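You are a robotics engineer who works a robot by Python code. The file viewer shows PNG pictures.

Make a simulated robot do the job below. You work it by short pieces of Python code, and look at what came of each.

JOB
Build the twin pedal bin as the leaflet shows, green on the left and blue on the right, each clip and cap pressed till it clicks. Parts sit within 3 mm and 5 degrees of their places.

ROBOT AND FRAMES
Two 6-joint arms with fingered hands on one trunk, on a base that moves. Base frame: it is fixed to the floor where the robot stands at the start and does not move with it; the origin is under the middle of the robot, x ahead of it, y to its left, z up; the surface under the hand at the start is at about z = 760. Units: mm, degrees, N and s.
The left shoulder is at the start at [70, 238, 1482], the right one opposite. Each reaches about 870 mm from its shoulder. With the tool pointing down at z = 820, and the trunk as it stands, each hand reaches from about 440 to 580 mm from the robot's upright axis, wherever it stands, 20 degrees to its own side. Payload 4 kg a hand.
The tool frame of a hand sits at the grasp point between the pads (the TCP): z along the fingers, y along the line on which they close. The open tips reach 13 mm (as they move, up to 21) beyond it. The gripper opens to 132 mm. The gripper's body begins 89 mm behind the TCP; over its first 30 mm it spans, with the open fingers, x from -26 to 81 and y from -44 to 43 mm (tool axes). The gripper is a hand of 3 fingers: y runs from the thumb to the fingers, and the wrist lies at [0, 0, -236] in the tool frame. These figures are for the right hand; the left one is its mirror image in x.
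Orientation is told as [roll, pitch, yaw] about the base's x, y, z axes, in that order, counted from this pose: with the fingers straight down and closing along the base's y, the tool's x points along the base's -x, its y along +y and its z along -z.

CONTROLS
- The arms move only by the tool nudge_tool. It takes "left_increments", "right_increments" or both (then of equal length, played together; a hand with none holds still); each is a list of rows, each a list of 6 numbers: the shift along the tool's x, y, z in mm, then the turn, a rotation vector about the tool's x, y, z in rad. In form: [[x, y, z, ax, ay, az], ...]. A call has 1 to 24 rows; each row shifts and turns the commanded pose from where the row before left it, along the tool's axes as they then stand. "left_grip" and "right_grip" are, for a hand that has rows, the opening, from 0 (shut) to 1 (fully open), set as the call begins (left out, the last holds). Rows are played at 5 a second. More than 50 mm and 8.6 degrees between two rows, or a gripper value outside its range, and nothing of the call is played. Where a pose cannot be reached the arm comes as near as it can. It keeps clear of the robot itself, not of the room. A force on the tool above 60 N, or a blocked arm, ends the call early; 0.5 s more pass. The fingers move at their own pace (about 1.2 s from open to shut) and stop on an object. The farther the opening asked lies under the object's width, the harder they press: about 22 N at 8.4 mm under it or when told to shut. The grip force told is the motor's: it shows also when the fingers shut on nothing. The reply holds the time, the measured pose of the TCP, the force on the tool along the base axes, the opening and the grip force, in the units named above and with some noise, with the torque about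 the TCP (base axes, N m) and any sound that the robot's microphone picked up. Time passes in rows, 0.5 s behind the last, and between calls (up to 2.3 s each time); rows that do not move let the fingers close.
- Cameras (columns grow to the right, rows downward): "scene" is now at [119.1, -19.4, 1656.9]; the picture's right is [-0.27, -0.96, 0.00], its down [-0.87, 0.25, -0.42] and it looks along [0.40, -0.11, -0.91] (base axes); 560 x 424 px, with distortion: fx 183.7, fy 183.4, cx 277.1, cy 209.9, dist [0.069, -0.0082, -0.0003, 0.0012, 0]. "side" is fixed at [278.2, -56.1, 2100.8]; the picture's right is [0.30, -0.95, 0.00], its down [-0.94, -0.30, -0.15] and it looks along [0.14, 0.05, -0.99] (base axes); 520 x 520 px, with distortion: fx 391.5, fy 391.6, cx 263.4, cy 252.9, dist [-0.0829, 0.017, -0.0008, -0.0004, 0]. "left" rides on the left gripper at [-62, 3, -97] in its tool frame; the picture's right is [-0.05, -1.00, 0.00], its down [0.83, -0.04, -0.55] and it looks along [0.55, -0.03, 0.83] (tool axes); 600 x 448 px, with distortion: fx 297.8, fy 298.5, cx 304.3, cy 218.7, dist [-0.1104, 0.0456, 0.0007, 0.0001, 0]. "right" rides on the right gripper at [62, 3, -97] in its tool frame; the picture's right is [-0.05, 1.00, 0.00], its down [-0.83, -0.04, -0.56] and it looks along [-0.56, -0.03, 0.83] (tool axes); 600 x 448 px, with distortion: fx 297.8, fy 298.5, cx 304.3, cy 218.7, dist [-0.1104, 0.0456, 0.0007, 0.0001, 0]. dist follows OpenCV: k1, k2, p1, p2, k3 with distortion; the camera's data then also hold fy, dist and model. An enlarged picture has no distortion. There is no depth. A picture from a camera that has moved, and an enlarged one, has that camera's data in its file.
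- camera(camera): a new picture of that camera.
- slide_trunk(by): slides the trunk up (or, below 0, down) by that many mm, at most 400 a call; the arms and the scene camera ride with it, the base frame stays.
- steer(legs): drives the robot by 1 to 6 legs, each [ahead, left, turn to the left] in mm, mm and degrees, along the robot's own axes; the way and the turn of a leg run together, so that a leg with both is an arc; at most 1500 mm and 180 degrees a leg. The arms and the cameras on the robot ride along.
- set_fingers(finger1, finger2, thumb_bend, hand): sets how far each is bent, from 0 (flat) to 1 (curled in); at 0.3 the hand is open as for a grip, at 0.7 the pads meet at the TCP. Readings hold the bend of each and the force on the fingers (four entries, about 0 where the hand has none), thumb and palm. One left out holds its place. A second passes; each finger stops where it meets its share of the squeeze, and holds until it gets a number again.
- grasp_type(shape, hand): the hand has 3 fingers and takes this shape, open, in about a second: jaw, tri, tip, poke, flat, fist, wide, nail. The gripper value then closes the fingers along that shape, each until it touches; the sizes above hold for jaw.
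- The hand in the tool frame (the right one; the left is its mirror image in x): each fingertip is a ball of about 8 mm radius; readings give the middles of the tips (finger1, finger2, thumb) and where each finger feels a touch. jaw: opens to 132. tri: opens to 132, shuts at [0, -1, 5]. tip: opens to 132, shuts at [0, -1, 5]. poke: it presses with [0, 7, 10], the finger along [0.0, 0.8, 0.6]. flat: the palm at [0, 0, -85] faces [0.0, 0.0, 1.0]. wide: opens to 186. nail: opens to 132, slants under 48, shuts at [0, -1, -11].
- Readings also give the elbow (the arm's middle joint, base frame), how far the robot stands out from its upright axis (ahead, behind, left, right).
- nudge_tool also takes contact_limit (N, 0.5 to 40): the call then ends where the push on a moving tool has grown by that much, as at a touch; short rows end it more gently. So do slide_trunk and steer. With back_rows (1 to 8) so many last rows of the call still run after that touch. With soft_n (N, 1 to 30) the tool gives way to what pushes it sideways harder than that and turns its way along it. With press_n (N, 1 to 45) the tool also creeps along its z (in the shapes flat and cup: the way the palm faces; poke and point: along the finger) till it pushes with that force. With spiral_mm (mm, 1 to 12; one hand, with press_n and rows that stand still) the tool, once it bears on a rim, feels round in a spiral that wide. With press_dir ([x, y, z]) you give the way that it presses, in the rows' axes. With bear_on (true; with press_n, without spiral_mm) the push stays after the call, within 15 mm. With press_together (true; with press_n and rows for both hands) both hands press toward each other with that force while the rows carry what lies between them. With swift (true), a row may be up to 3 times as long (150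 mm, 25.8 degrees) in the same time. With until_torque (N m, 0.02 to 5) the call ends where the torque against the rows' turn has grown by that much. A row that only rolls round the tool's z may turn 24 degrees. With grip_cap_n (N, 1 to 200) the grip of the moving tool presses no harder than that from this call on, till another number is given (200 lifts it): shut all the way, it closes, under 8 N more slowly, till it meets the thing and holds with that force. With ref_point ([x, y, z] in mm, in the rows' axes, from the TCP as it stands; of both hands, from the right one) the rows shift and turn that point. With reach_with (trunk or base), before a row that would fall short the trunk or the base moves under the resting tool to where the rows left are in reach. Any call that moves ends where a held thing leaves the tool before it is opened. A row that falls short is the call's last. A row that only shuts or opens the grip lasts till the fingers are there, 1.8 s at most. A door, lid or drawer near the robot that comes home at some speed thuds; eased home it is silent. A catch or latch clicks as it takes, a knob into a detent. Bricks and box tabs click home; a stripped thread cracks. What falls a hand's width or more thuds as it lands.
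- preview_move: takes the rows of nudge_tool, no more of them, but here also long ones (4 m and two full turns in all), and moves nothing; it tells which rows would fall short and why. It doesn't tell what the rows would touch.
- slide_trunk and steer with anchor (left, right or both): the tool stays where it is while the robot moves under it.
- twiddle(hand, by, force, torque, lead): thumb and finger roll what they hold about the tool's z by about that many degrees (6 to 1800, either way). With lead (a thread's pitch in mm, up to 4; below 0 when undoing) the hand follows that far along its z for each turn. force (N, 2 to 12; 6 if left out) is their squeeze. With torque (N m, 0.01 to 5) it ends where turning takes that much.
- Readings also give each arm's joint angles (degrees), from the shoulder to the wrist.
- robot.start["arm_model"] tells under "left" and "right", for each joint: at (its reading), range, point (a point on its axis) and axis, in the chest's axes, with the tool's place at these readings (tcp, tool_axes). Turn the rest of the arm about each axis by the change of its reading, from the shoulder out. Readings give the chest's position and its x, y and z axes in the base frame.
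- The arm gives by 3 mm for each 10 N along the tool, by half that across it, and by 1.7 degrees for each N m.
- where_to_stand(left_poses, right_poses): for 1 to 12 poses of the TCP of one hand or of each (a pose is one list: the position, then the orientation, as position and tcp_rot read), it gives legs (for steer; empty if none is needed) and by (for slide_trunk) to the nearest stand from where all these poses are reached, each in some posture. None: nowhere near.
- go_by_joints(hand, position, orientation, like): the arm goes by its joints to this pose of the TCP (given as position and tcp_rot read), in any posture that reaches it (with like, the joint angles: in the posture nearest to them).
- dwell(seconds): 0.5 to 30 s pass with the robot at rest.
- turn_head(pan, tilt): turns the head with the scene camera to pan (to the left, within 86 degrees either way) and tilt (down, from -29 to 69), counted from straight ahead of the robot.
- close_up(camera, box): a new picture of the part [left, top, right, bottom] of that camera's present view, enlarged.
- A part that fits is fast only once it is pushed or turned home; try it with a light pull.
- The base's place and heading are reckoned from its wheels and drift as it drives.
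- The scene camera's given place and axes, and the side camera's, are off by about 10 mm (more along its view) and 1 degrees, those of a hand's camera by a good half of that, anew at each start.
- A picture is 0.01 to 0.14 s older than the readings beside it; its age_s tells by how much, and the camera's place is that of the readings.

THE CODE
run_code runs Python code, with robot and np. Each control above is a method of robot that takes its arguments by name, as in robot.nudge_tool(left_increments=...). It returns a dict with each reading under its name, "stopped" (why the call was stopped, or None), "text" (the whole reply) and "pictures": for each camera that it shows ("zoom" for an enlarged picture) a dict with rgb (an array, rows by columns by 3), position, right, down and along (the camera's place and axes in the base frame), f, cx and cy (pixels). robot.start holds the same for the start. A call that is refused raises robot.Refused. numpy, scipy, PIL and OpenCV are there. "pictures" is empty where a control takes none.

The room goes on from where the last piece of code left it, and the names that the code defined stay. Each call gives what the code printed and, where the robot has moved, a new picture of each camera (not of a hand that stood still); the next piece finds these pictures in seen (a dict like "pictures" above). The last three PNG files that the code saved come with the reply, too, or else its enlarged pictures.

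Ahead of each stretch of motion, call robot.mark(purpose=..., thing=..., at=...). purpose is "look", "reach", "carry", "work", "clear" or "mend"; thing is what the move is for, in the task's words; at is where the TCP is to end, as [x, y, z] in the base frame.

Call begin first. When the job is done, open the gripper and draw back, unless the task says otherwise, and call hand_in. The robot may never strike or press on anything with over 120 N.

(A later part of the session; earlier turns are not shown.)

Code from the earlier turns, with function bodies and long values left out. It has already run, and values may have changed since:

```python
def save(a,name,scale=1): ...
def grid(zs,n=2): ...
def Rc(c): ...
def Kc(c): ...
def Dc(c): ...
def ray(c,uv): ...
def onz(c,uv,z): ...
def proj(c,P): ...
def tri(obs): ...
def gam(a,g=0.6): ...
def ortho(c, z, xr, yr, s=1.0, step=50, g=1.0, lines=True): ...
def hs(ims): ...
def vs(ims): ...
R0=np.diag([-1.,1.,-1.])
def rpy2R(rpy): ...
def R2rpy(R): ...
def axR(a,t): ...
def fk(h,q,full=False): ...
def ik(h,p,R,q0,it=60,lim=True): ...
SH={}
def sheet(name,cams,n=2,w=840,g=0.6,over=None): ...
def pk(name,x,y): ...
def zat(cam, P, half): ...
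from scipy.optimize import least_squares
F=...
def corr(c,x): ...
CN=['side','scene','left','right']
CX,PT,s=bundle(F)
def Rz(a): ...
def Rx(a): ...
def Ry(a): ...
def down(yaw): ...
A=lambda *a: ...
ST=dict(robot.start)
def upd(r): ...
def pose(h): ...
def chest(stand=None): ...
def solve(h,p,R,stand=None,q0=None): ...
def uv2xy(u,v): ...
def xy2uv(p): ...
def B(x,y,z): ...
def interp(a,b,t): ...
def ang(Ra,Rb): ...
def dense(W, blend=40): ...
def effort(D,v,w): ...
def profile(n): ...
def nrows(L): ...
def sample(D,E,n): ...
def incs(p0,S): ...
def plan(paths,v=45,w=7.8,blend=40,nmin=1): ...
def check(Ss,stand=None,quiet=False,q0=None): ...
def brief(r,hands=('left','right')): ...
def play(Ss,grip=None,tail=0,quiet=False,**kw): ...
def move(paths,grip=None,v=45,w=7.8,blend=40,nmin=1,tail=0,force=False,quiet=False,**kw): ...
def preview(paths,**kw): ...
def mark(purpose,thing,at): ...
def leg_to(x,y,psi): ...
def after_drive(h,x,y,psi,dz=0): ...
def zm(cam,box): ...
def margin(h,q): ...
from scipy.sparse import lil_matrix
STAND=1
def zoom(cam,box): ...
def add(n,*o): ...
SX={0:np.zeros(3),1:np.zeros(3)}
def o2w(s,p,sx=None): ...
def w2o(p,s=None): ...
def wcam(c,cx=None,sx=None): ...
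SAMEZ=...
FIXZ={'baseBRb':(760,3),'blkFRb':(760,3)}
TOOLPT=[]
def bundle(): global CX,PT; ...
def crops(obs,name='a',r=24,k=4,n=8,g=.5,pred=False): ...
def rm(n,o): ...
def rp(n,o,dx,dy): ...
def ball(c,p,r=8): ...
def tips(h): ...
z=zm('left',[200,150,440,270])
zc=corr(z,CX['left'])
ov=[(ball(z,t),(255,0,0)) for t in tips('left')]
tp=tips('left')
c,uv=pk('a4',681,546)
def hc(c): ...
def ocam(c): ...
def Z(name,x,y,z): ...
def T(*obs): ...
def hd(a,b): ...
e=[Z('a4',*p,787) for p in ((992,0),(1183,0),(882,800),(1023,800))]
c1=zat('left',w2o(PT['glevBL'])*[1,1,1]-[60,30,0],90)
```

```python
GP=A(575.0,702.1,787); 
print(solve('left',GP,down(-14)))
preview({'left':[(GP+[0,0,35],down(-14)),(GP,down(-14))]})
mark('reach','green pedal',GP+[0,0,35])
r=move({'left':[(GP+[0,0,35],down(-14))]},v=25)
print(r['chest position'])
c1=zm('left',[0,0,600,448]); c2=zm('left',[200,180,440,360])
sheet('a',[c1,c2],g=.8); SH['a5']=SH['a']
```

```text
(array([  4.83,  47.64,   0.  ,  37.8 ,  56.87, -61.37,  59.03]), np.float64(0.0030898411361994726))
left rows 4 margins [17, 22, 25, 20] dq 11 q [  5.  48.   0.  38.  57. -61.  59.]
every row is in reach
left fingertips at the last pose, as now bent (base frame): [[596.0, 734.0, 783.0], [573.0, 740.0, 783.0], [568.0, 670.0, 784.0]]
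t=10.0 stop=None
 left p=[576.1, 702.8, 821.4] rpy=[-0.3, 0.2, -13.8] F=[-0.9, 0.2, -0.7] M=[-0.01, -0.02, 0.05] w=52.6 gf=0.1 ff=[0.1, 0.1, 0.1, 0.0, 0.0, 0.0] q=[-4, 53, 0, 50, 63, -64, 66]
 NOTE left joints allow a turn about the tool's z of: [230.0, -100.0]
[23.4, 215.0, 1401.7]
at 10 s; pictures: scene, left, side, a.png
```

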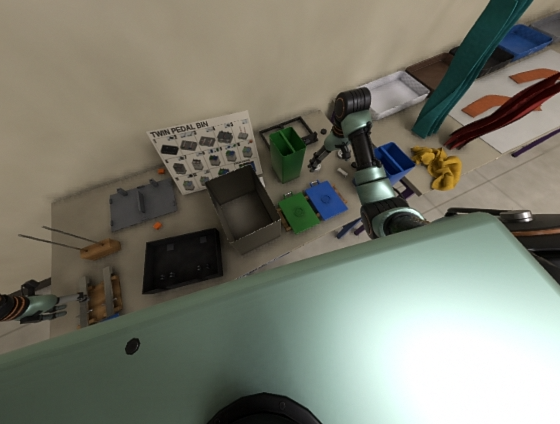

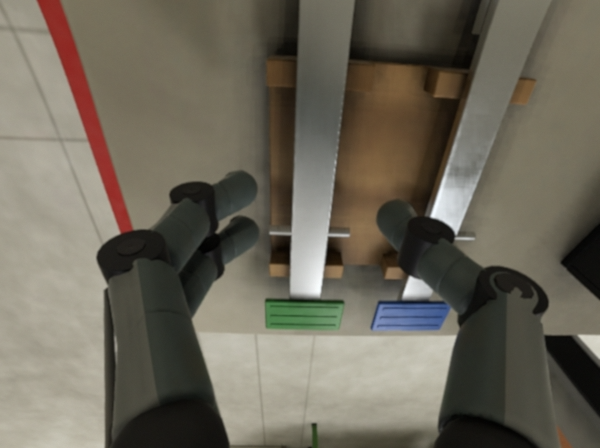

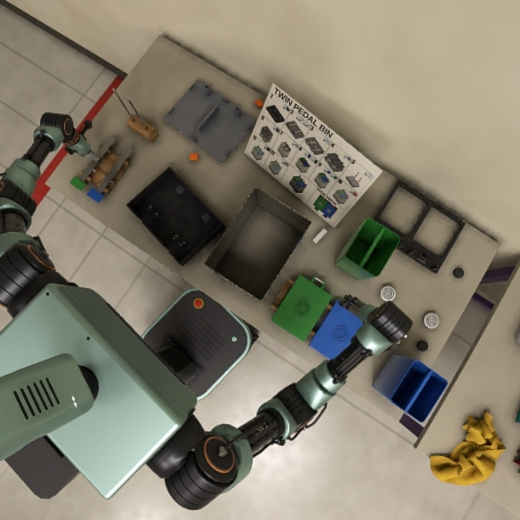

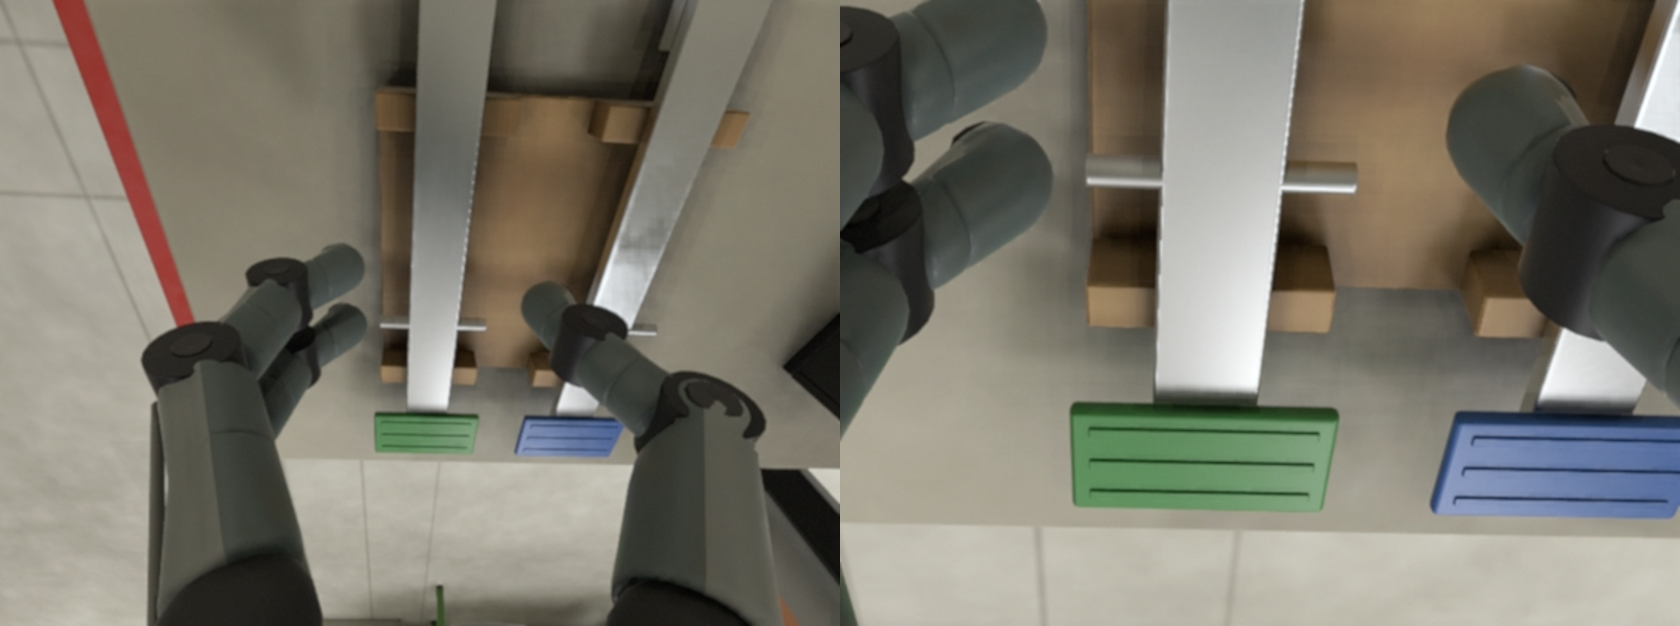

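```python
add('gpBL',('a5',1071,404)); add('gpBR',('a5',1339,409)); add('gpFR',('a5',1326,511)); add('gpFL',('a5',1074,506)); add('bpFL',('a5',1431,513)); add('gaxR',('a5',1357,178),('a4',584,491))
print(T(('a5',1357,178),('a4',584,491)),T(('a5',1339,409),('a4',606,827)),T(('a5',1326,511),('a4',603,981)))
bundle()
for n in ('gpBL','gpBR','gaxR','glevBL','blevBL'): print(n,w2o(PT[n]))
za=w2o(PT['gaxR'])[2]
a,b=Z('a5',1357,178,za),Z('a5',1087,171,za); print(a,b,(a+b)/2,np.linalg.norm(a-b))
e=[Z('a5',*p,za+4) for p in ((419,0),(495,0),(1157,380),(1260,382))]
print(e,np.linalg.norm(e[0]-e[1]),np.linalg.norm(e[2]-e[3]),hd((e[2]+e[3])/2,(e[0]+e[1])/2),(e[0]+e[1])/2,(e[2]+e[3])/2)
```

```text
(array([535.88, 687.07, 787.65]), [0.8291516419089003, 0.829151641908955]) (array([479.45, 697.18, 789.59]), [0.6589197571768799, 0.6589197571769336]) (array([452.17, 703.9 , 793.82]), [0.7858961579076928, 0.7858961579075953])
side [-3.92  0.03 -1.44 -0.57 -0.29 -0.73] +- [3.51 4.12 3.95 0.19 0.15 0.13]
scene [10.44 -0.22 -7.61  0.24 -0.56  0.26] +- [1.86 3.19 3.2  0.16 0.13 0.14]
left [ -5.02  -0.61 -12.15   0.07   0.42   0.56] +- [0.63 2.51 2.79 0.17 0.12 0.14]
right [2.57 0.22 7.48 0.22 0.09 0.3 ] +- [2.1  2.73 3.08 0.19 0.23 0.15]
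{0: array([0., 0., 0.]), 1: array([ 1.51, -6.31, -0.96])} rms 0.84
 outlier ('baseBR', ('a0', 1606, 379)) [ 1.92 -4.23]
 outlier ('baseFL', ('a3', 898, 1225)) [0.22 3.94]
 outlier ('oc1b', ('a2', 353, 698)) [-3.45 -0.65]
 outlier ('bring', ('a1', 80, 784)) [1.03 3.61]
gpBL [493.97 750.93 789.8 ]
gpBR [480.49 697.3  789.64]
gaxR [536.03 687.21 785.17]
glevBL [677.69 685.78 788.31]
blevBL [658.08 608.09 788.71]
[536.55 685.97 785.17] [547.95 732.82 785.17] [542.25 709.39 785.17] 48.21795974467863
[array([657.17, 692.2 , 789.17]), array([653.  , 671.07, 789.17]), array([497.39, 731.41, 789.17]), array([492.43, 711.16, 789.17])] 21.528347251427547 20.84599722050769 -13.90360475711192 [655.09 681.63 789.17] [494.91 721.29 789.17]
at 10 s; pictures: none, as the robot has not moved
```

```python
def grip(h,g,n=1,**kw):
    hs_=[h] if isinstance(h,str) else h
    a={}
    for x in hs_: a[x+'_increments']=[[0.]*6]*n; a[x+'_grip']=float(g)
    r=upd(robot.nudge_tool(**a,**kw)); brief(r,hs_)
    for x in hs_: print('  tips',r[x+'_fingertips'],'bend',r[x+'_bend'])
    return r
GP=A(579.0,700.4,788.3)
mark('reach','green pedal',GP)
r=move({'left':[(GP,down(-13.9))]},v=18,grip={'left':0.33})
r=grip('left',0)
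c1=zm('left',[0,0,600,448]); c2=zm('left',[200,180,440,360])
sheet('a',[c1,c2],g=.8); SH['a6']=SH['a']
```

```text
t=11.1 stop=None
 left p=[579.7, 700.9, 789.6] rpy=[0.0, 0.0, -13.9] F=[-0.7, -0.5, 0.7] M=[0.0, -0.04, 0.0] w=41.3 gf=0.1 ff=[0.0, 0.0, 0.0, 0.0, 0.0, 0.1] q=[5, 48, 0, 38, 57, -62, 59]
 NOTE left joints allow a turn about the tool's z of: [230.0, -110.0]
t=12.7 stop=None
 left p=[579.7, 701.1, 789.3] rpy=[0.0, 0.0, -13.9] F=[0.0, -0.4, 0.2] M=[0.01, 0.0, 0.0] w=17.8 gf=22.4 ff=[10.7, 10.4, 0.0, 0.0, 20.9, 0.1] q=[5, 48, 0, 38, 57, -62, 59]
 NOTE left_mean force: [-0.04, 0.42, 0.15] | left_touch: [[-10.8, 11.1, 4.6], [11.4, 12.3, 5.3], [0.3, -10.8, 4.3]] | right_mean force: [0.06, 0.19, 0.06] | left joints allow a turn about the tool's z of: [230.0, -110.0]
  tips [[-12.0, 17.0, 4.9], [11.8, 17.1, 4.6], [-0.5, -16.0, 3.8]] bend [0.65, 0.65, 0.65]
at 13 s; pictures: scene, left, side, a.png
```

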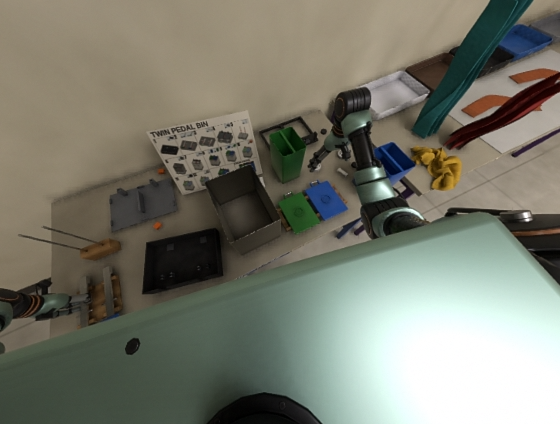

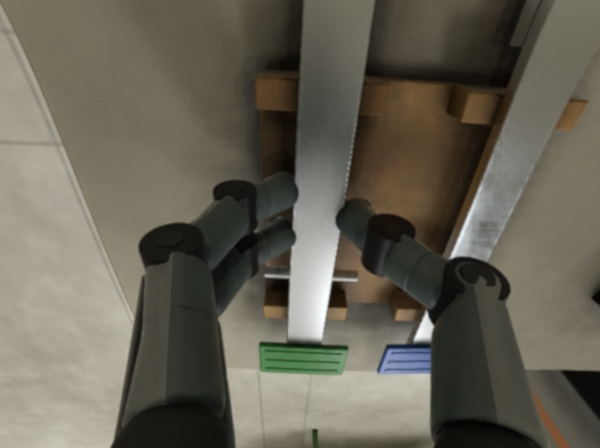

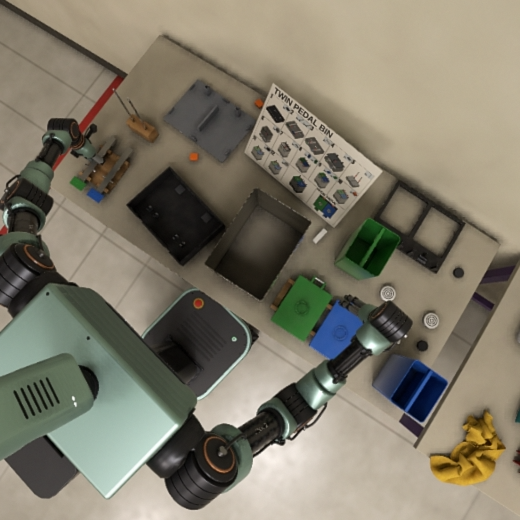

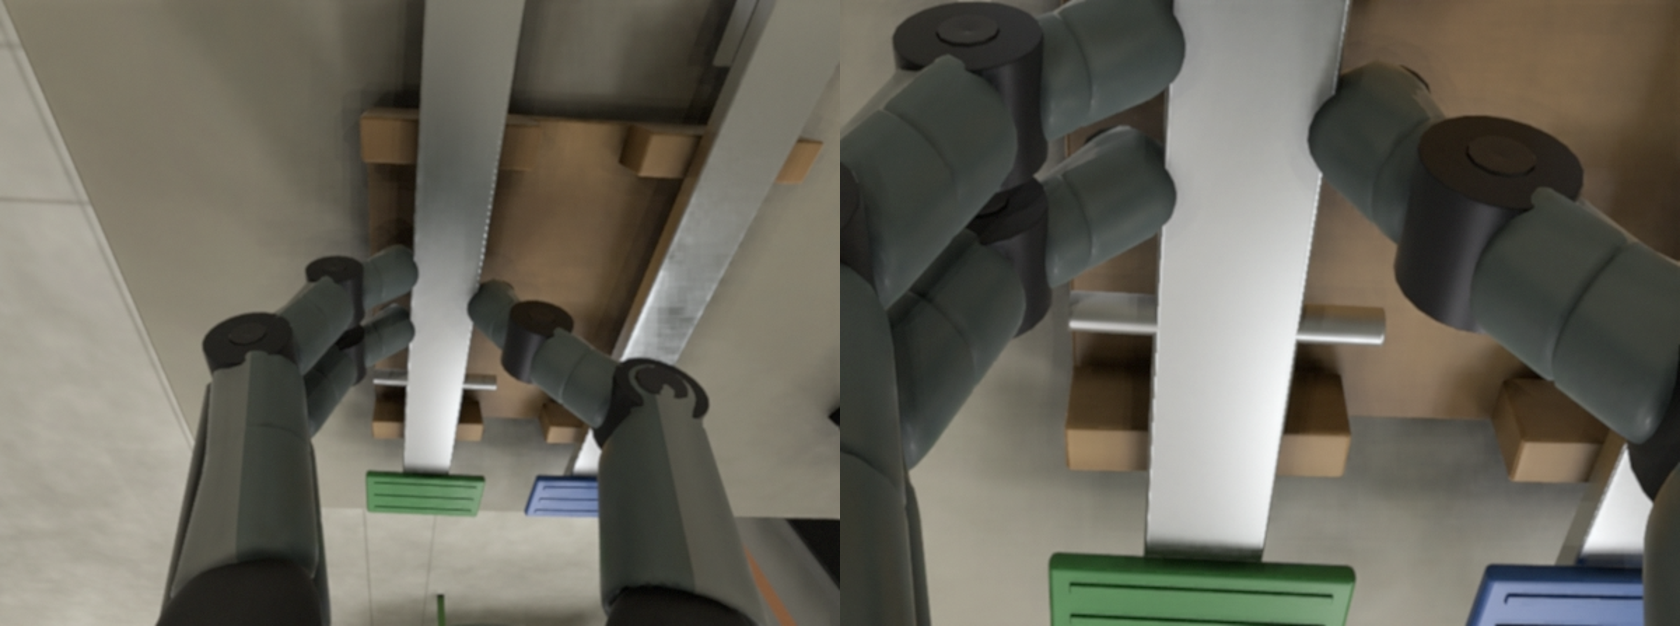

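```python
def totool(h,P,ps=None):
    p,R=pose(h) if ps is None else ps; return R.T@(np.array(P)-p)
a,b=Z('a6',1385,327,785.2),Z('a6',1070,311,785.2); print(a,b,np.linalg.norm(a-b))
AXT=totool('left',(a+b)/2); print('axle in tool',AXT,totool('left',a),totool('left',b))
f1,f2,f3,f4=[w2o(PT[n]) for n in ('fkL1','fkL2','fkR1','fkR2')]
byaw=hd(w2o(PT['baseFR']),w2o(PT['baseFL']))-90; print(f1,f2,f3,f4,byaw,hd(f4,f1)-90)
Rb=down(byaw); tgt=(f1+f2)/2-Rb@AXT; tgt[2]=858
p0,R0h=pose('left')
W={'left':[(p0+[0,0,72],R0h,35),(tgt,Rb)]}
check(plan(W,v=38))
mark('carry','green pedal',tgt)
r=move(W,v=38)
c1=zm('left',[0,0,600,448]); c2=zm('left',[200,180,440,360])
sheet('a',[c1,c2],g=.5); SH['a7']=SH['a']
```

```text
[535.7  686.82 785.2 ] [548.82 733.39 785.2 ] 48.385525381549385
axle in tool [38.51 -0.25  4.1 ] [ 39.28 -24.43   4.1 ] [37.73 23.93  4.1 ]
[472.17 452.31 787.45] [456.43 421.9  787.47] [406.98 327.51 787.54] [391.48 297.16 787.51] -27.69649557132861 -27.47874583474821
left rows 12 margins [25, 21, 16, 16, 17, 19, 22, 27, 32, 31, 28, 27] dq 12 q [-13.  32.   0. 103.  31. -88.  94.]
t=16.3 stop=None
 left p=[497.9, 420.2, 857.6] rpy=[0.1, -0.1, -27.9] F=[0.8, -0.1, -2.5] M=[0.0, -0.08, -0.01] w=17.6 gf=21.6 ff=[10.3, 9.7, 0.1, 0.0, 19.8, 0.0] q=[-14, 33, 0, 104, 31, -88, 94]
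 NOTE left_touch: [[-10.9, 11.7, 4.9], [11.9, 12.4, 4.6], [0.6, -9.8, 4.1]] | left joints allow a turn about the tool's z of: [260.0, -70.0]
at 16 s; pictures: scene, left, side, a.png
```

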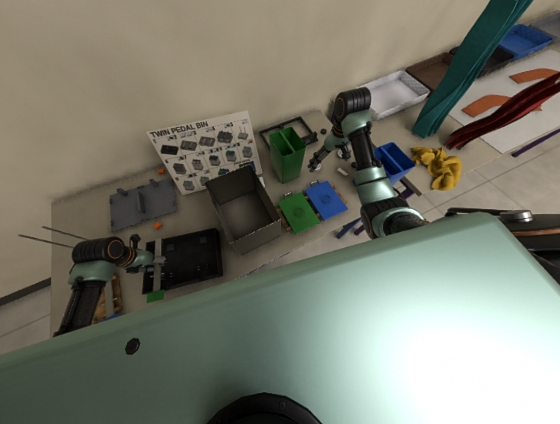

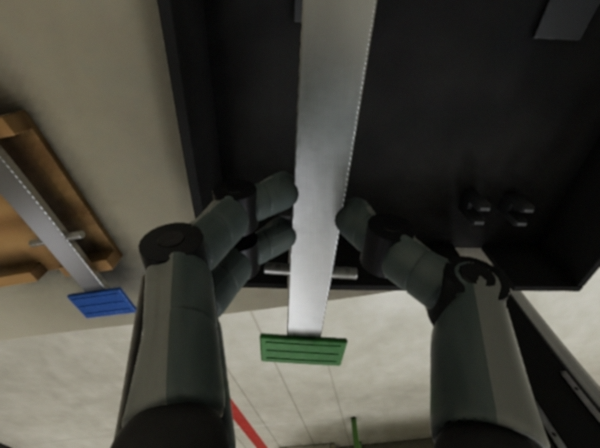

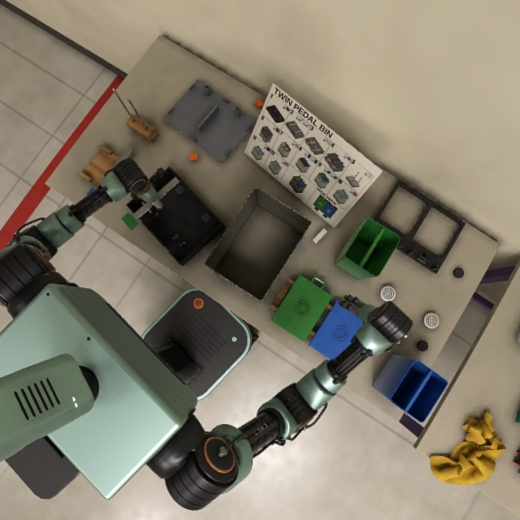

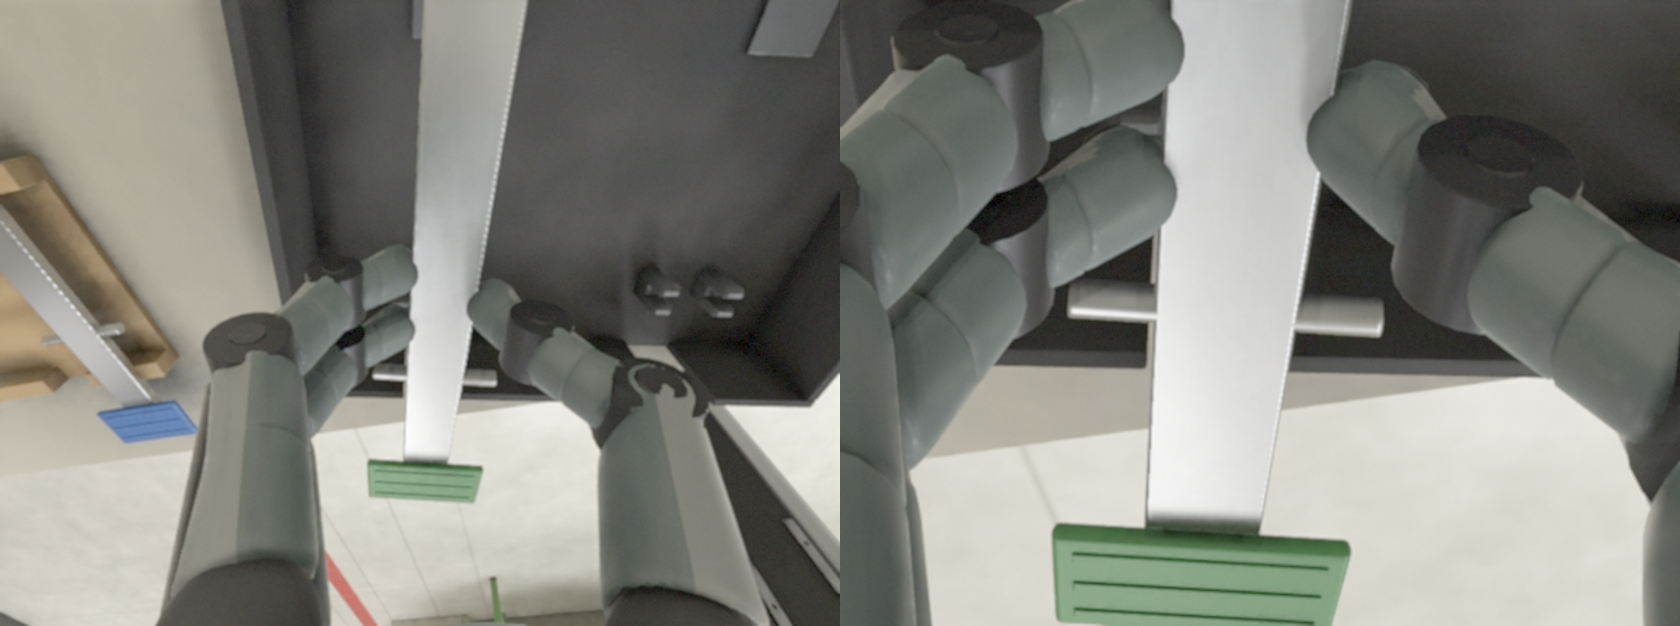

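```python
c1=zm('left',[440,170,560,260]); c2=zm('left',[440,220,600,340]); c3=zm('left',[250,190,370,310]); c4=zat('side',[470,350,800],170)
sheet('a',[c1,c2,c3,c4],g=.45); SH['a8']=SH['a']
```

```text
at 16 s; pictures: a.png
```

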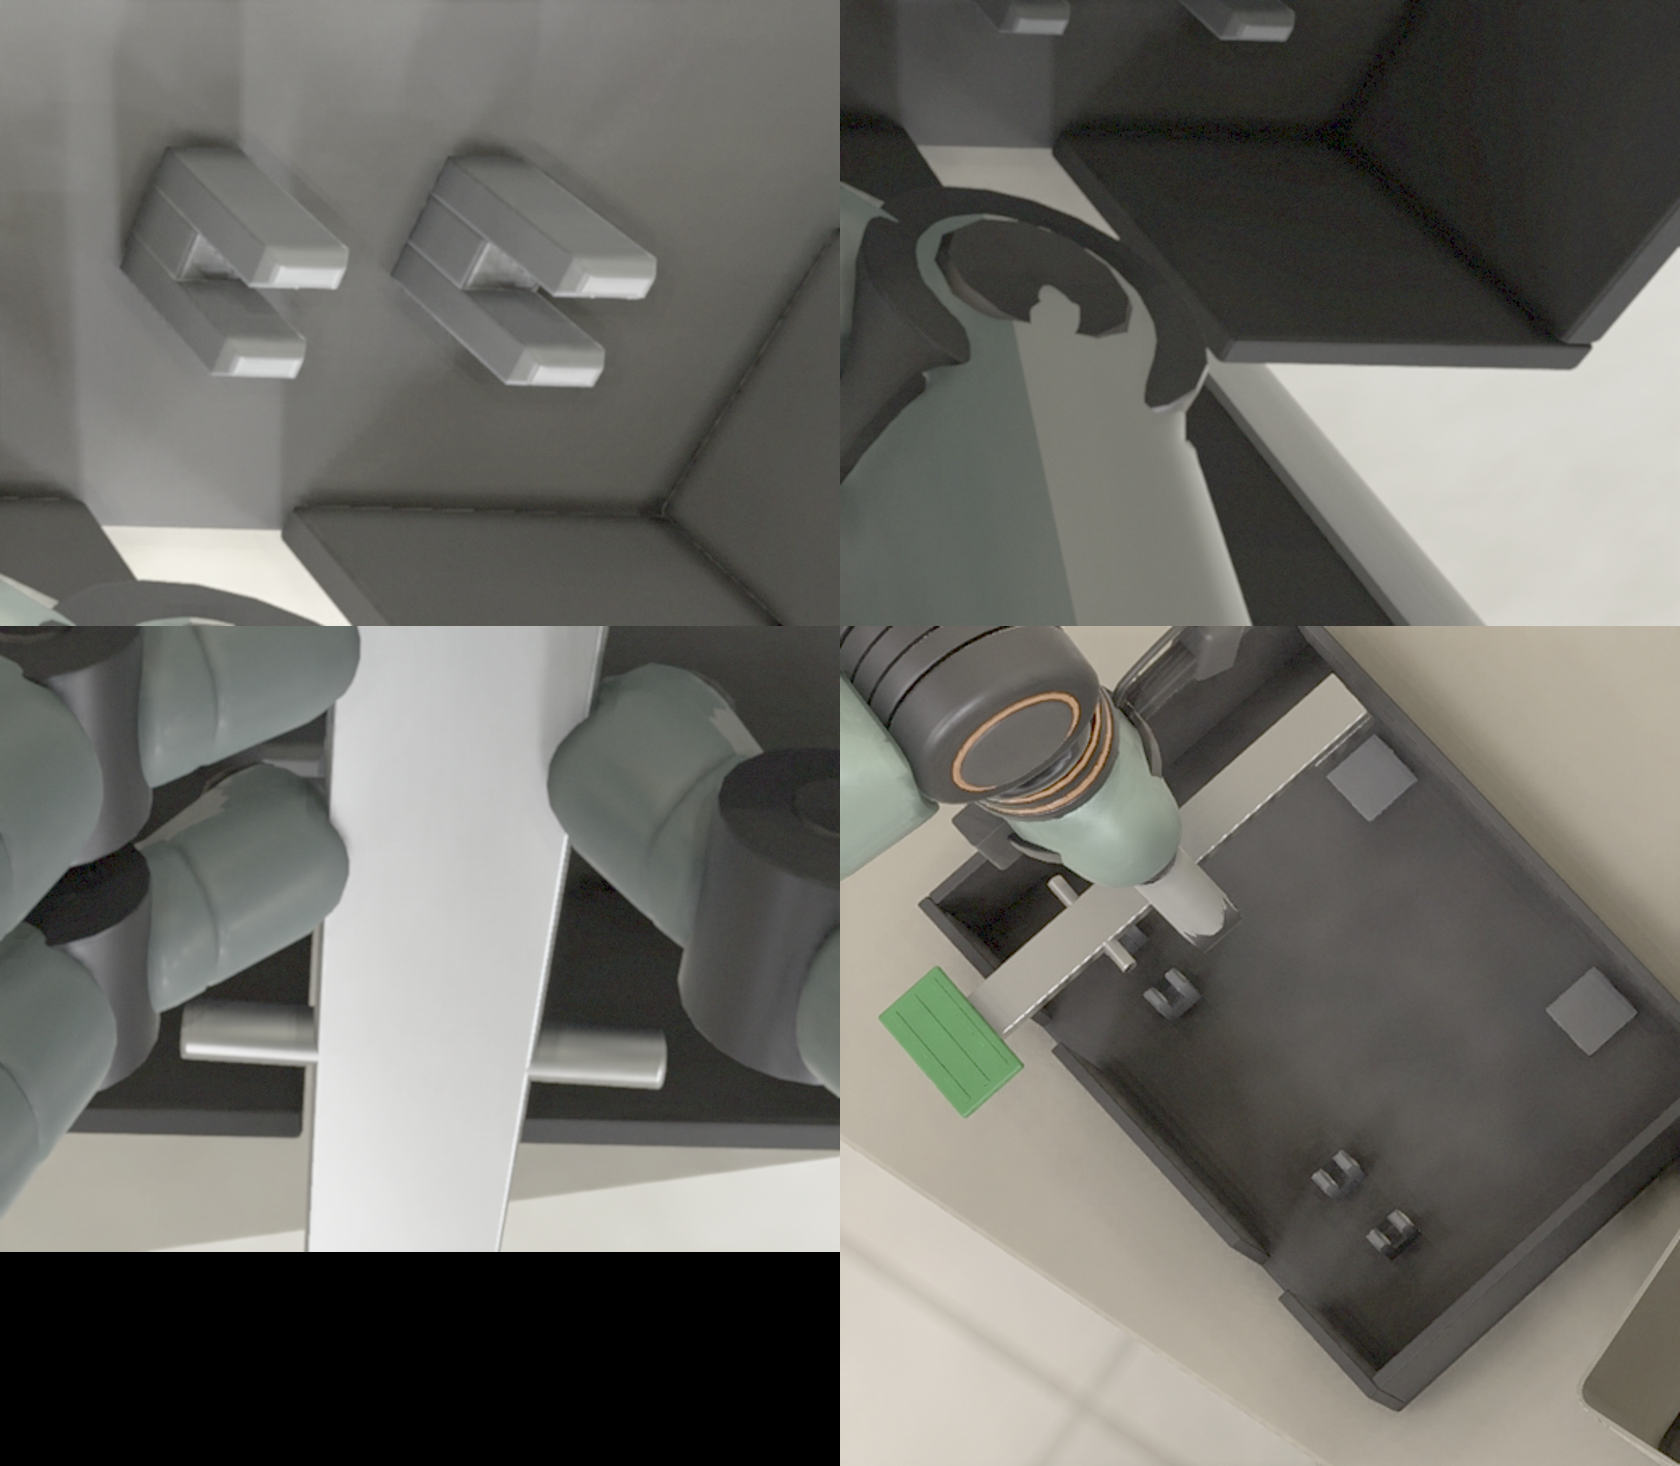

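```python
add('fkR1',('a8',285,317),('a8',1334,1172)); add('fkR2',('a8',589,327),('a8',1389,1231)); add('baseFR',('a8',1577,369),('a8',1369,1395)); add('notchLL',('a8',301,1136))
add('padRFL',('a7',748,54),('a8',1546,1011),('a3',1338,838)); add('padRFR',('a7',812,57),('a8',1590,1056),('a3',1389,828)); add('notchRR',('a8',1218,361),('a8',1279,1300))
add('fkL2',('a8',1168,990))
SAMEZ+=[('notchLL','baseFL'),('notchRR','baseFR'),('padRFL','padLFL'),('padRFR','padLFR'),('padRFL','padRFR')]
import inspect
SIG={'side':[7,7,20,.8,.8,.8],'scene':[7,7,20,.8,.8,.8],'left':[4,4,10,.5,.5,.5],'right':[4,4,10,.5,.5,.5]}
def bundle(show=True):
    global CX,PT
    names=[n for n in F if len(F[n])>1]; ix={n:i for i,n in enumerate(names)}
    G={}
    for n in names:
        for o in F[n]:
            c,uv=pk(*o); g=G.setdefault(id(c),[c,[],[],[],[]]); g[1].append(ix[n]); g[2].append(uv); g[4].append((n,o))
            g[3].append(max(0.8,0.45*c['f']/np.linalg.norm(c['position']-(PT[n] if n in PT else A(500,0,800))))*(2.5 if n.startswith('sh') else 1))
    P0=np.array([PT[n] if n in PT else tri([(wcam(pk(*o)[0]),pk(*o)[1]) for o in F[n]])[0] for n in names])
    # small pose noise, one set for each camera and moment
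    keys=sorted({(g[0]['cam'],)+tuple(g[0]['position']) for g in G.values() if g[0]['cam']!='side'}); kx={k:i for i,k in enumerate(keys)}
    ns=max(SX); o1=24+3*ns; off=o1+6*len(keys)
    def res(x):
        cx={k:x[6*i:6*i+6] for i,k in enumerate(CN)}; sx={s:(x[21+3*s:24+3*s] if s else np.zeros(3)) for s in SX}; P=x[off:].reshape(-1,3); r=[]; nz=x[o1:off].reshape(-1,6)
        for c,ii,uv,sg,_ in G.values():
            e=cx[c['cam']]+(nz[kx[(c['cam'],)+tuple(c['position'])]] if c['cam']!='side' else 0)
            r.append(((proj(wcam(c,e,sx[c['stand']]),P[ii])-np.array(uv))/np.array(sg)[:,None]).ravel())
        for c,uv,p,sg in TOOLPT: r.append((proj(corr(c,cx[c['cam']]),p)[0]-uv)/sg)
        r+=[cx[k]/SIG[k] for k in CN]+[x[24:o1]/np.tile([20,20,2],ns),(nz/[.4,.4,.4,.07,.07,.07]).ravel()]
        r.append([(P[ix[n],2]-z)/s for n,(z,s) in FIXZ.items()]); r.append([(P[ix[a],2]-P[ix[b],2])/0.4 for a,b in SAMEZ])
        return np.concatenate(r)
    x0=np.r_[np.concatenate([CX[k] for k in CN]),np.concatenate([SX[s] for s in range(1,ns+1)]),np.zeros(6*len(keys)),P0.ravel()]
    m=len(res(x0)); Sp=lil_matrix((m,len(x0)),dtype=int); k=0
    for g in G.values():
        c=g[0]; n2=2*len(g[1]); j=CN.index(c['cam']); Sp[k:k+n2,6*j:6*j+6]=1
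        if c['cam']!='side':
            j=kx[(c['cam'],)+tuple(c['position'])]; Sp[k:k+n2,o1+6*j:o1+6*j+6]=1
            if c['stand']: Sp[k:k+n2,21+3*c['stand']:24+3*c['stand']]=1
        for i in g[1]: Sp[k:k+2,off+3*i:off+3*i+3]=1; k+=2
    for c,uv,p,sg in TOOLPT: j=CN.index(c['cam']); Sp[k:k+2,6*j:6*j+6]=1; k+=2
    for j in range(off): Sp[k,j]=1; k+=1
    for n in FIXZ: Sp[k,off+3*ix[n]+2]=1; k+=1
    for a,b in SAMEZ: Sp[k,off+3*ix[a]+2]=1; Sp[k,off+3*ix[b]+2]=1; k+=1
    from scipy.optimize._numdiff import approx_derivative,group_columns
    grp=group_columns(Sp)
    jac=lambda x: approx_derivative(res,x,method='2-point',abs_step=1e-4,sparsity=(Sp,grp)).toarray()
    s=least_squares(res,x0,jac=jac,loss='soft_l1',f_scale=2,x_scale='jac',max_nfev=30)
    CX={k:s.x[6*i:6*i+6] for i,k in enumerate(CN)}
    for i in range(1,ns+1): SX[i]=s.x[21+3*i:24+3*i]
    PT.update(dict(zip(names,s.x[off:].reshape(-1,3))))
    sd=np.sqrt(np.diag(np.linalg.pinv(s.jac.T@s.jac)))
    for i,k in enumerate(CN): print(k,CX[k],'+-',sd[6*i:6*i+6])
    print('stand',STAND,SX[STAND],'rms %.2f'%np.sqrt(np.mean(s.fun**2)),'pose noise max',np.abs(s.x[o1:off].reshape(-1,6)).max(0))
    k=0
    for g in G.values():
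        for no in g[4]:
            if np.linalg.norm(s.fun[k:k+2])>3: print(' outlier',no,s.fun[k:k+2])
            k+=2
bundle()
O=lambda n: w2o(PT[n])
def baseframe():
    c=[PT[n] for n in ('baseFL','baseFR','baseBL','baseBR')]
    y=(hd(c[1],c[0])+hd(c[3],c[2]))/2-90; y=(y*2+(hd(c[0],c[2])+hd(c[1],c[3]))/2)/3
    return np.mean(c,0),y
bc,by=baseframe(); print(bc,by)
for n in ('baseFL','baseFR','baseBL','baseBR','baseBRb','notchLL','notchRR','fkL1','fkL2','fkR1','fkR2','padLFL','padLFR','padRFL','padRFR'): print(n,Rz(-by)@(PT[n]-bc),O(n))
```

```text
side [-3.72 -2.73  4.96 -0.71 -0.41 -0.66] +- [2.98 3.64 3.1  0.17 0.12 0.13]
scene [ 7.46 -2.13 -3.39  0.   -0.52  0.28] +- [1.97 3.11 2.76 0.16 0.14 0.13]
left [-4.41 -1.99 -9.83 -0.21  0.22  0.45] +- [0.58 2.22 2.38 0.15 0.1  0.12]
right [ 4.69 -1.75  9.56  0.31  0.23  0.44] +- [1.98 2.61 2.82 0.18 0.21 0.17]
stand 1 [ 1.28 -5.82 -1.  ] rms 0.73 pose noise max [0.39 0.33 0.38 0.04 0.05 0.08]
 outlier ('baseBR', ('a0', 1606, 379)) [ 1.61 -3.7 ]
 outlier ('baseBR', ('b2', 1611, 844)) [-0.95  3.09]
 outlier ('baseFL', ('a3', 898, 1225)) [-0.04  4.6 ]
 outlier ('bring', ('a1', 80, 784)) [1.35 2.74]
[478.9  336.91 817.64] -28.617895266760126
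baseFL [-98.53 138.92  -0.02] [452.41 519.49 817.62]
baseFR [ -98.66 -139.06   -0.11] [323.42 273.23 817.53]
baseBL [ 98.63 139.02   0.04] [627.14 428.17 817.69]
baseBR [  98.56 -138.87    0.09] [498.26 181.98 817.73]
baseBRb [  98.75 -138.59  -57.36] [498.56 182.14 760.28]
notchLL [-99.28  84.03  -0.1 ] [426.3  471.19 817.54]
notchRR [-99.36 -84.15  -0.44] [348.25 322.22 817.2 ]
fkL1 [-50.41  86.48 -26.09] [470.73 450.71 791.55]
fkL2 [-49.89  52.31 -26.13] [455.35 420.19 791.51]
fkR1 [-50.09 -53.04 -26.11] [406.33 326.94 791.53]
fkR2 [-49.88 -86.98 -25.95] [390.79 296.77 791.69]
padLFL [ 59.83  83.68 -47.62] [567.11 397.13 770.02]
padLFR [ 59.65  56.15 -47.88] [554.2  372.82 769.76]
padRFL [ 59.98 -55.9  -47.7 ] [502.54 273.38 769.94]
padRFR [ 60.1  -83.32 -47.79] [489.93 249.03 769.85]
at 16 s; pictures: none, as the robot has not moved
```

```python
BCo=w2o(bc); BYo=by-SX[STAND][2]
def B(x,y,z): return A(BCo[0],BCo[1],0)+Rz(BYo)@A(x,y,0)+A(0,0,z)
def inB(p): q=Rz(-BYo)@(np.array(p)-A(BCo[0],BCo[1],0)); return q
p,R=pose('left')
a,b=Z('a8',666,1061,p[2]-6.6),Z('a8',181,1034,p[2]-6.6); print(np.linalg.norm(a-b),inB(a),inB(b))
AXT=totool('left',(a+b)/2); print(AXT)
e=[Z('a7',*q,z) for q,z in (((424,0),p[2]+5),((526,0),p[2]+5),((1150,505),p[2]-6),((1264,508),p[2]-6))]
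print([inB(x) for x in e])
Rt=Rz(BYo)@Ry(3.5)@R0
print('lever dir',Rt@A(np.cos(np.radians(3.9)),0,np.sin(np.radians(3.9))))
tgt=B(-50,69.8,802)-Rt@AXT
mark('carry','green pedal',tgt)
r=move({'left':[(tgt+[0,0,30],Rt,10),(tgt,Rt)]},v=16,contact_limit=4)
print(inB(pose('left')[0]+pose('left')[1]@AXT))
c1=zm('left',[250,190,370,310]); c2=zm('left',[200,180,440,380])
sheet('a',[c1,c2],g=.5); SH['a9']=SH['a']
```

```text
48.704309406506304 [-51.93  46.62 851.  ] [-50.04  95.28 851.  ]
[38.8  -1.29  6.53]
[array([ 64.66,  79.83, 862.6 ]), array([ 65.54,  59.01, 862.6 ]), array([-98.63,  82.21, 851.6 ]), array([-98.78,  61.68, 851.6 ])]
lever dir [-0.89  0.46 -0.01]
t=18.9 stop=None
 left p=[498.4, 417.7, 806.7] rpy=[-0.1, 3.9, -27.4] F=[0.3, -0.9, -1.9] M=[-0.04, -0.04, -0.03] w=17.6 gf=22.1 ff=[10.1, 9.7, 0.0, 0.1, 19.7, 0.0] q=[-9, 26, 0, 92, 25, -86, 88]
 NOTE left_touch: [[-11.0, 11.2, 5.1], [11.9, 12.0, 5.5], [0.0, -9.8, 3.7]] | left joints allow a turn about the tool's z of: [260.0, -80.0]
[-49.74  68.6  802.83]
at 19 s; pictures: scene, left, side, a.png
```

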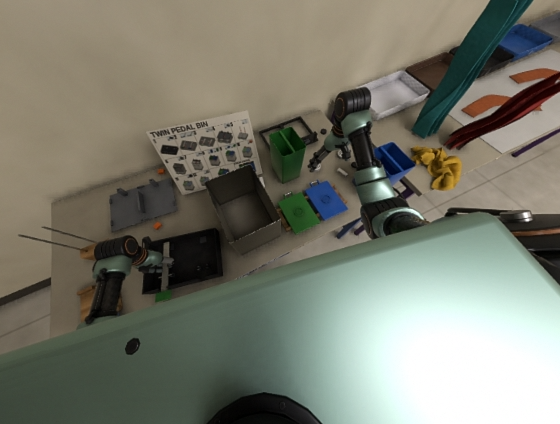

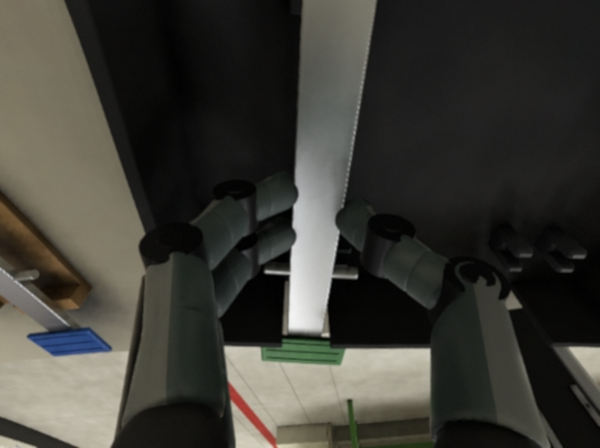

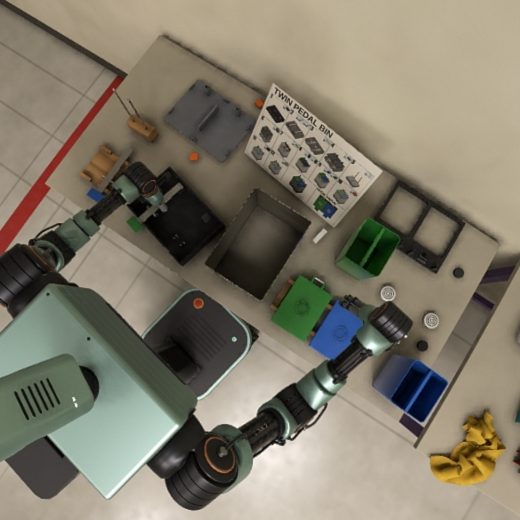

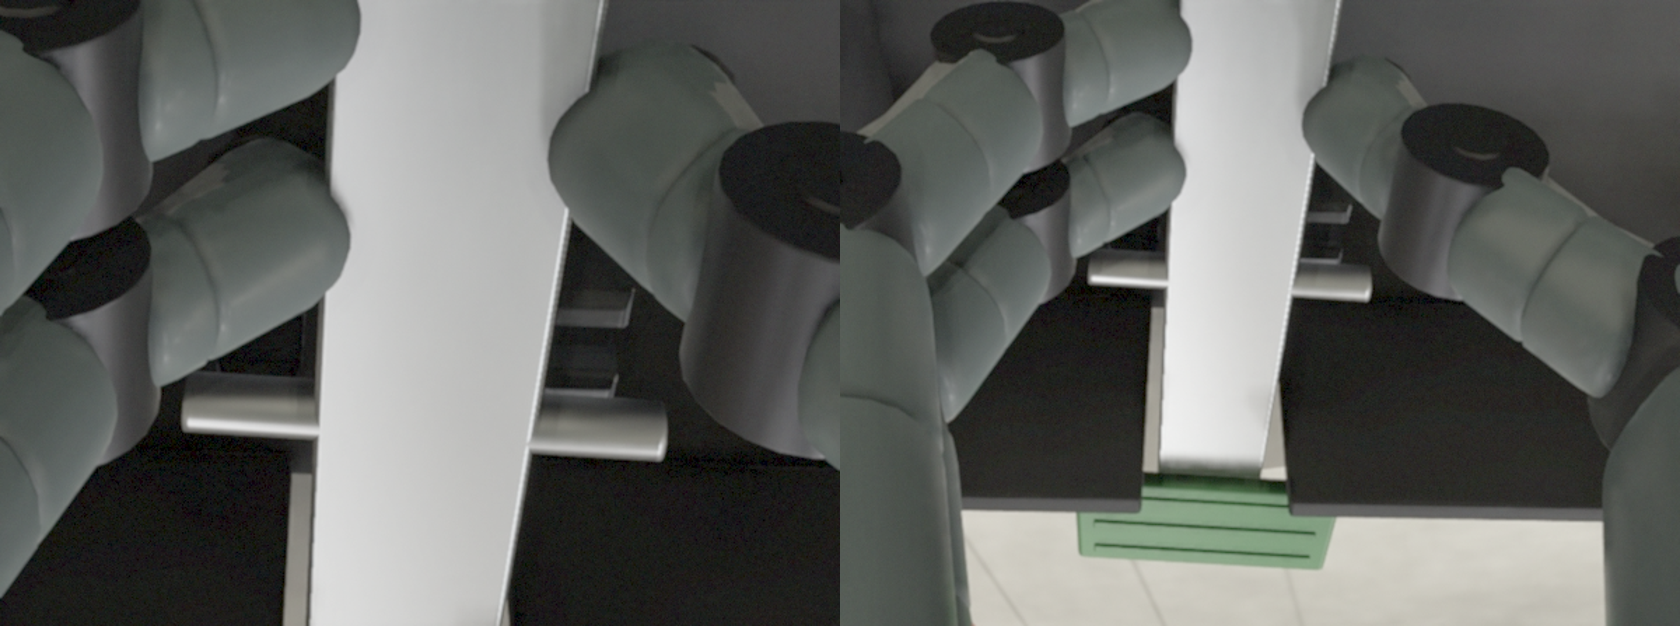

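```python
p,R=pose('left'); za=(p+R@AXT)[2]
print('axle',inB(Z('a9',667,431,za)),inB(Z('a9',183,404,za)))
print('fork',[inB(Z('a9',*q,791.5)) for q in ((590,305),(582,386),(633,303),(617,386),(211,366))])
print('notch',inB(Z('a9',1139,512,817.5)),inB(Z('a9',1292,516,817.5)))
```

```text
axle [-50.09  46.51 802.83] [-48.39  94.72 802.83]
fork [array([-43.88,  53.85, 791.5 ]), array([-55.87,  53.14, 791.5 ]), array([-43.39,  49.45, 791.5 ]), array([-55.69,  49.36, 791.5 ]), array([-54.66,  93.09, 791.5 ])]
notch [-100.02   85.32  817.5 ] [-100.23   55.88  817.5 ]
at 19 s; pictures: none, as the robot has not moved
```

```python
p,R=pose('left')
tgt=p+Rz(BYo)@A(-0.6,0.3,-26)
mark('carry','green pedal',tgt)
r=move({'left':[(p+Rz(BYo)@A(-0.6,0.3,-6),Rt,2),(tgt,Rt)]},v=3.5,contact_limit=3)
print(inB(pose('left')[0]+pose('left')[1]@AXT))
c1=zm('left',[250,190,370,310]); c2=zm('left',[200,180,440,380])
sheet('a',[c1,c2],g=.5); SH['a10']=SH['a']
```

```text
t=20.9 stop=stopped in row 8 (left hand): the force on the tool changed by as much as was asked; the commanded pose now lies on the row's line, as far along as the tool got
 left p=[498.6, 418.4, 790.8] rpy=[0.2, 3.2, -27.2] F=[1.4, 0.1, -3.0] M=[-0.02, -0.06, -0.03] w=17.7 gf=21.9 ff=[10.6, 10.1, 0.1, 0.0, 20.2, 0.0] q=[-9, 24, 0, 89, 24, -83, 87]
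 NOTE left_touch: [[-12.3, 11.6, 4.9], [12.7, 11.6, 4.8], [0.3, -10.5, 3.4]] | left joints allow a turn about the tool's z of: [250.0, -80.0] | stopped in row 8 (left hand): the force on the tool changed by as much as was asked; the commanded pose now lies on the row's line, as far along as the tool got
[-49.83  69.21 786.44]
at 21 s; pictures: scene, left, side, a.png
```

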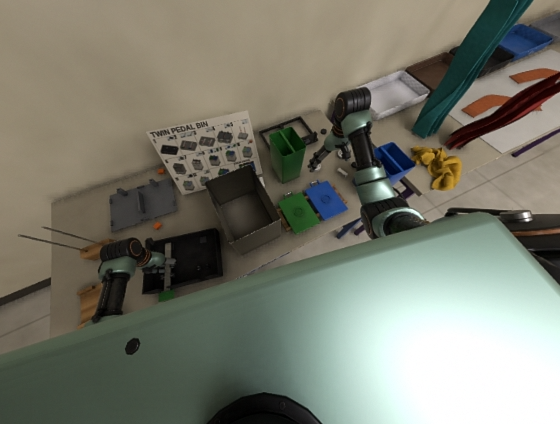

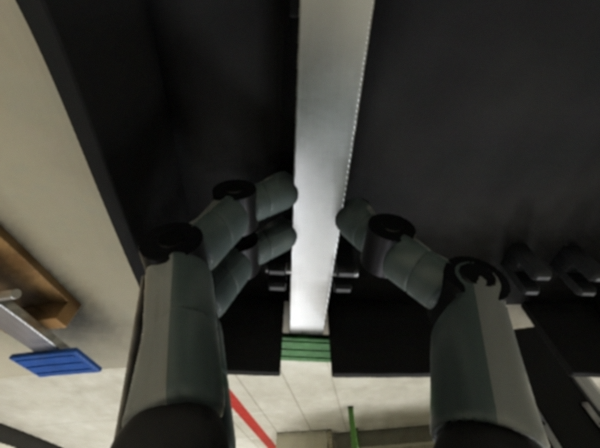

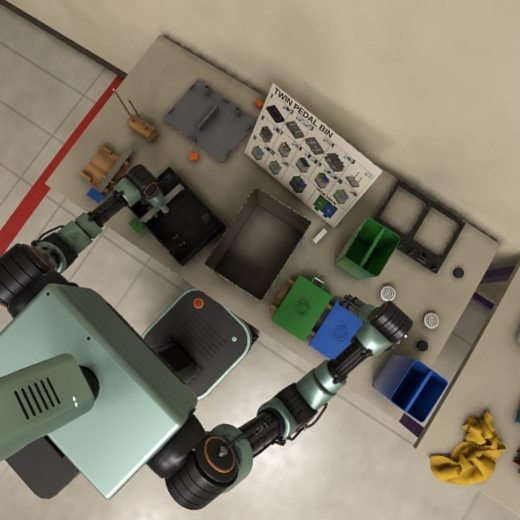

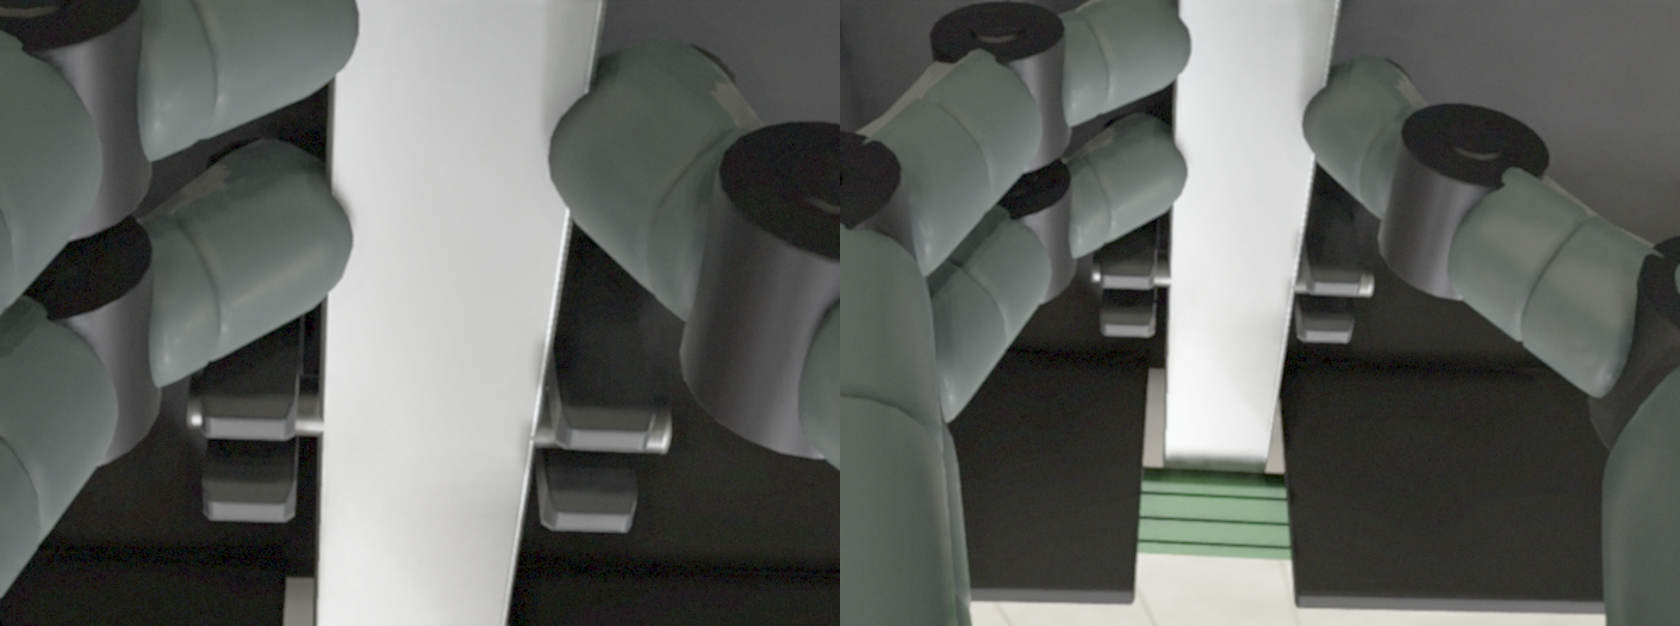

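```python
p,R=pose('left')
tgt=p+A(0,0,-7)
mark('carry','green pedal',tgt)
r=move({'left':[(tgt,R)]},v=2.0,contact_limit=6,tail=2)
print(inB(pose('left')[0]+pose('left')[1]@AXT))
c1=zm('left',[250,190,370,310]); c2=zm('left',[200,180,440,380])
sheet('a',[c1,c2],g=.5); SH['a11']=SH['a']
```

```text
t=22.8 stop=stopped in row 7 (left hand): the force on the tool changed by as much as was asked; the commanded pose now lies on the row's line, as far along as the tool got
 left p=[498.2, 419.2, 787.5] rpy=[0.3, 3.1, -27.2] F=[0.2, -0.8, 1.0] M=[0.03, -0.06, 0.03] w=18.0 gf=21.8 ff=[10.8, 10.5, 0.0, 0.1, 21.7, 0.0] q=[-9, 24, 0, 88, 23, -83, 87]
 NOTE left_touch: [[-10.8, 10.7, 5.3], [12.2, 11.0, 4.8], [-0.2, -11.0, 1.9]] | left joints allow a turn about the tool's z of: [250.0, -80.0] | stopped in row 7 (left hand): the force on the tool changed by as much as was asked; the commanded pose now lies on the row's line, as far along as the tool got
[-50.55  69.75 783.07]
at 23 s; pictures: scene, left, side, a.png
```

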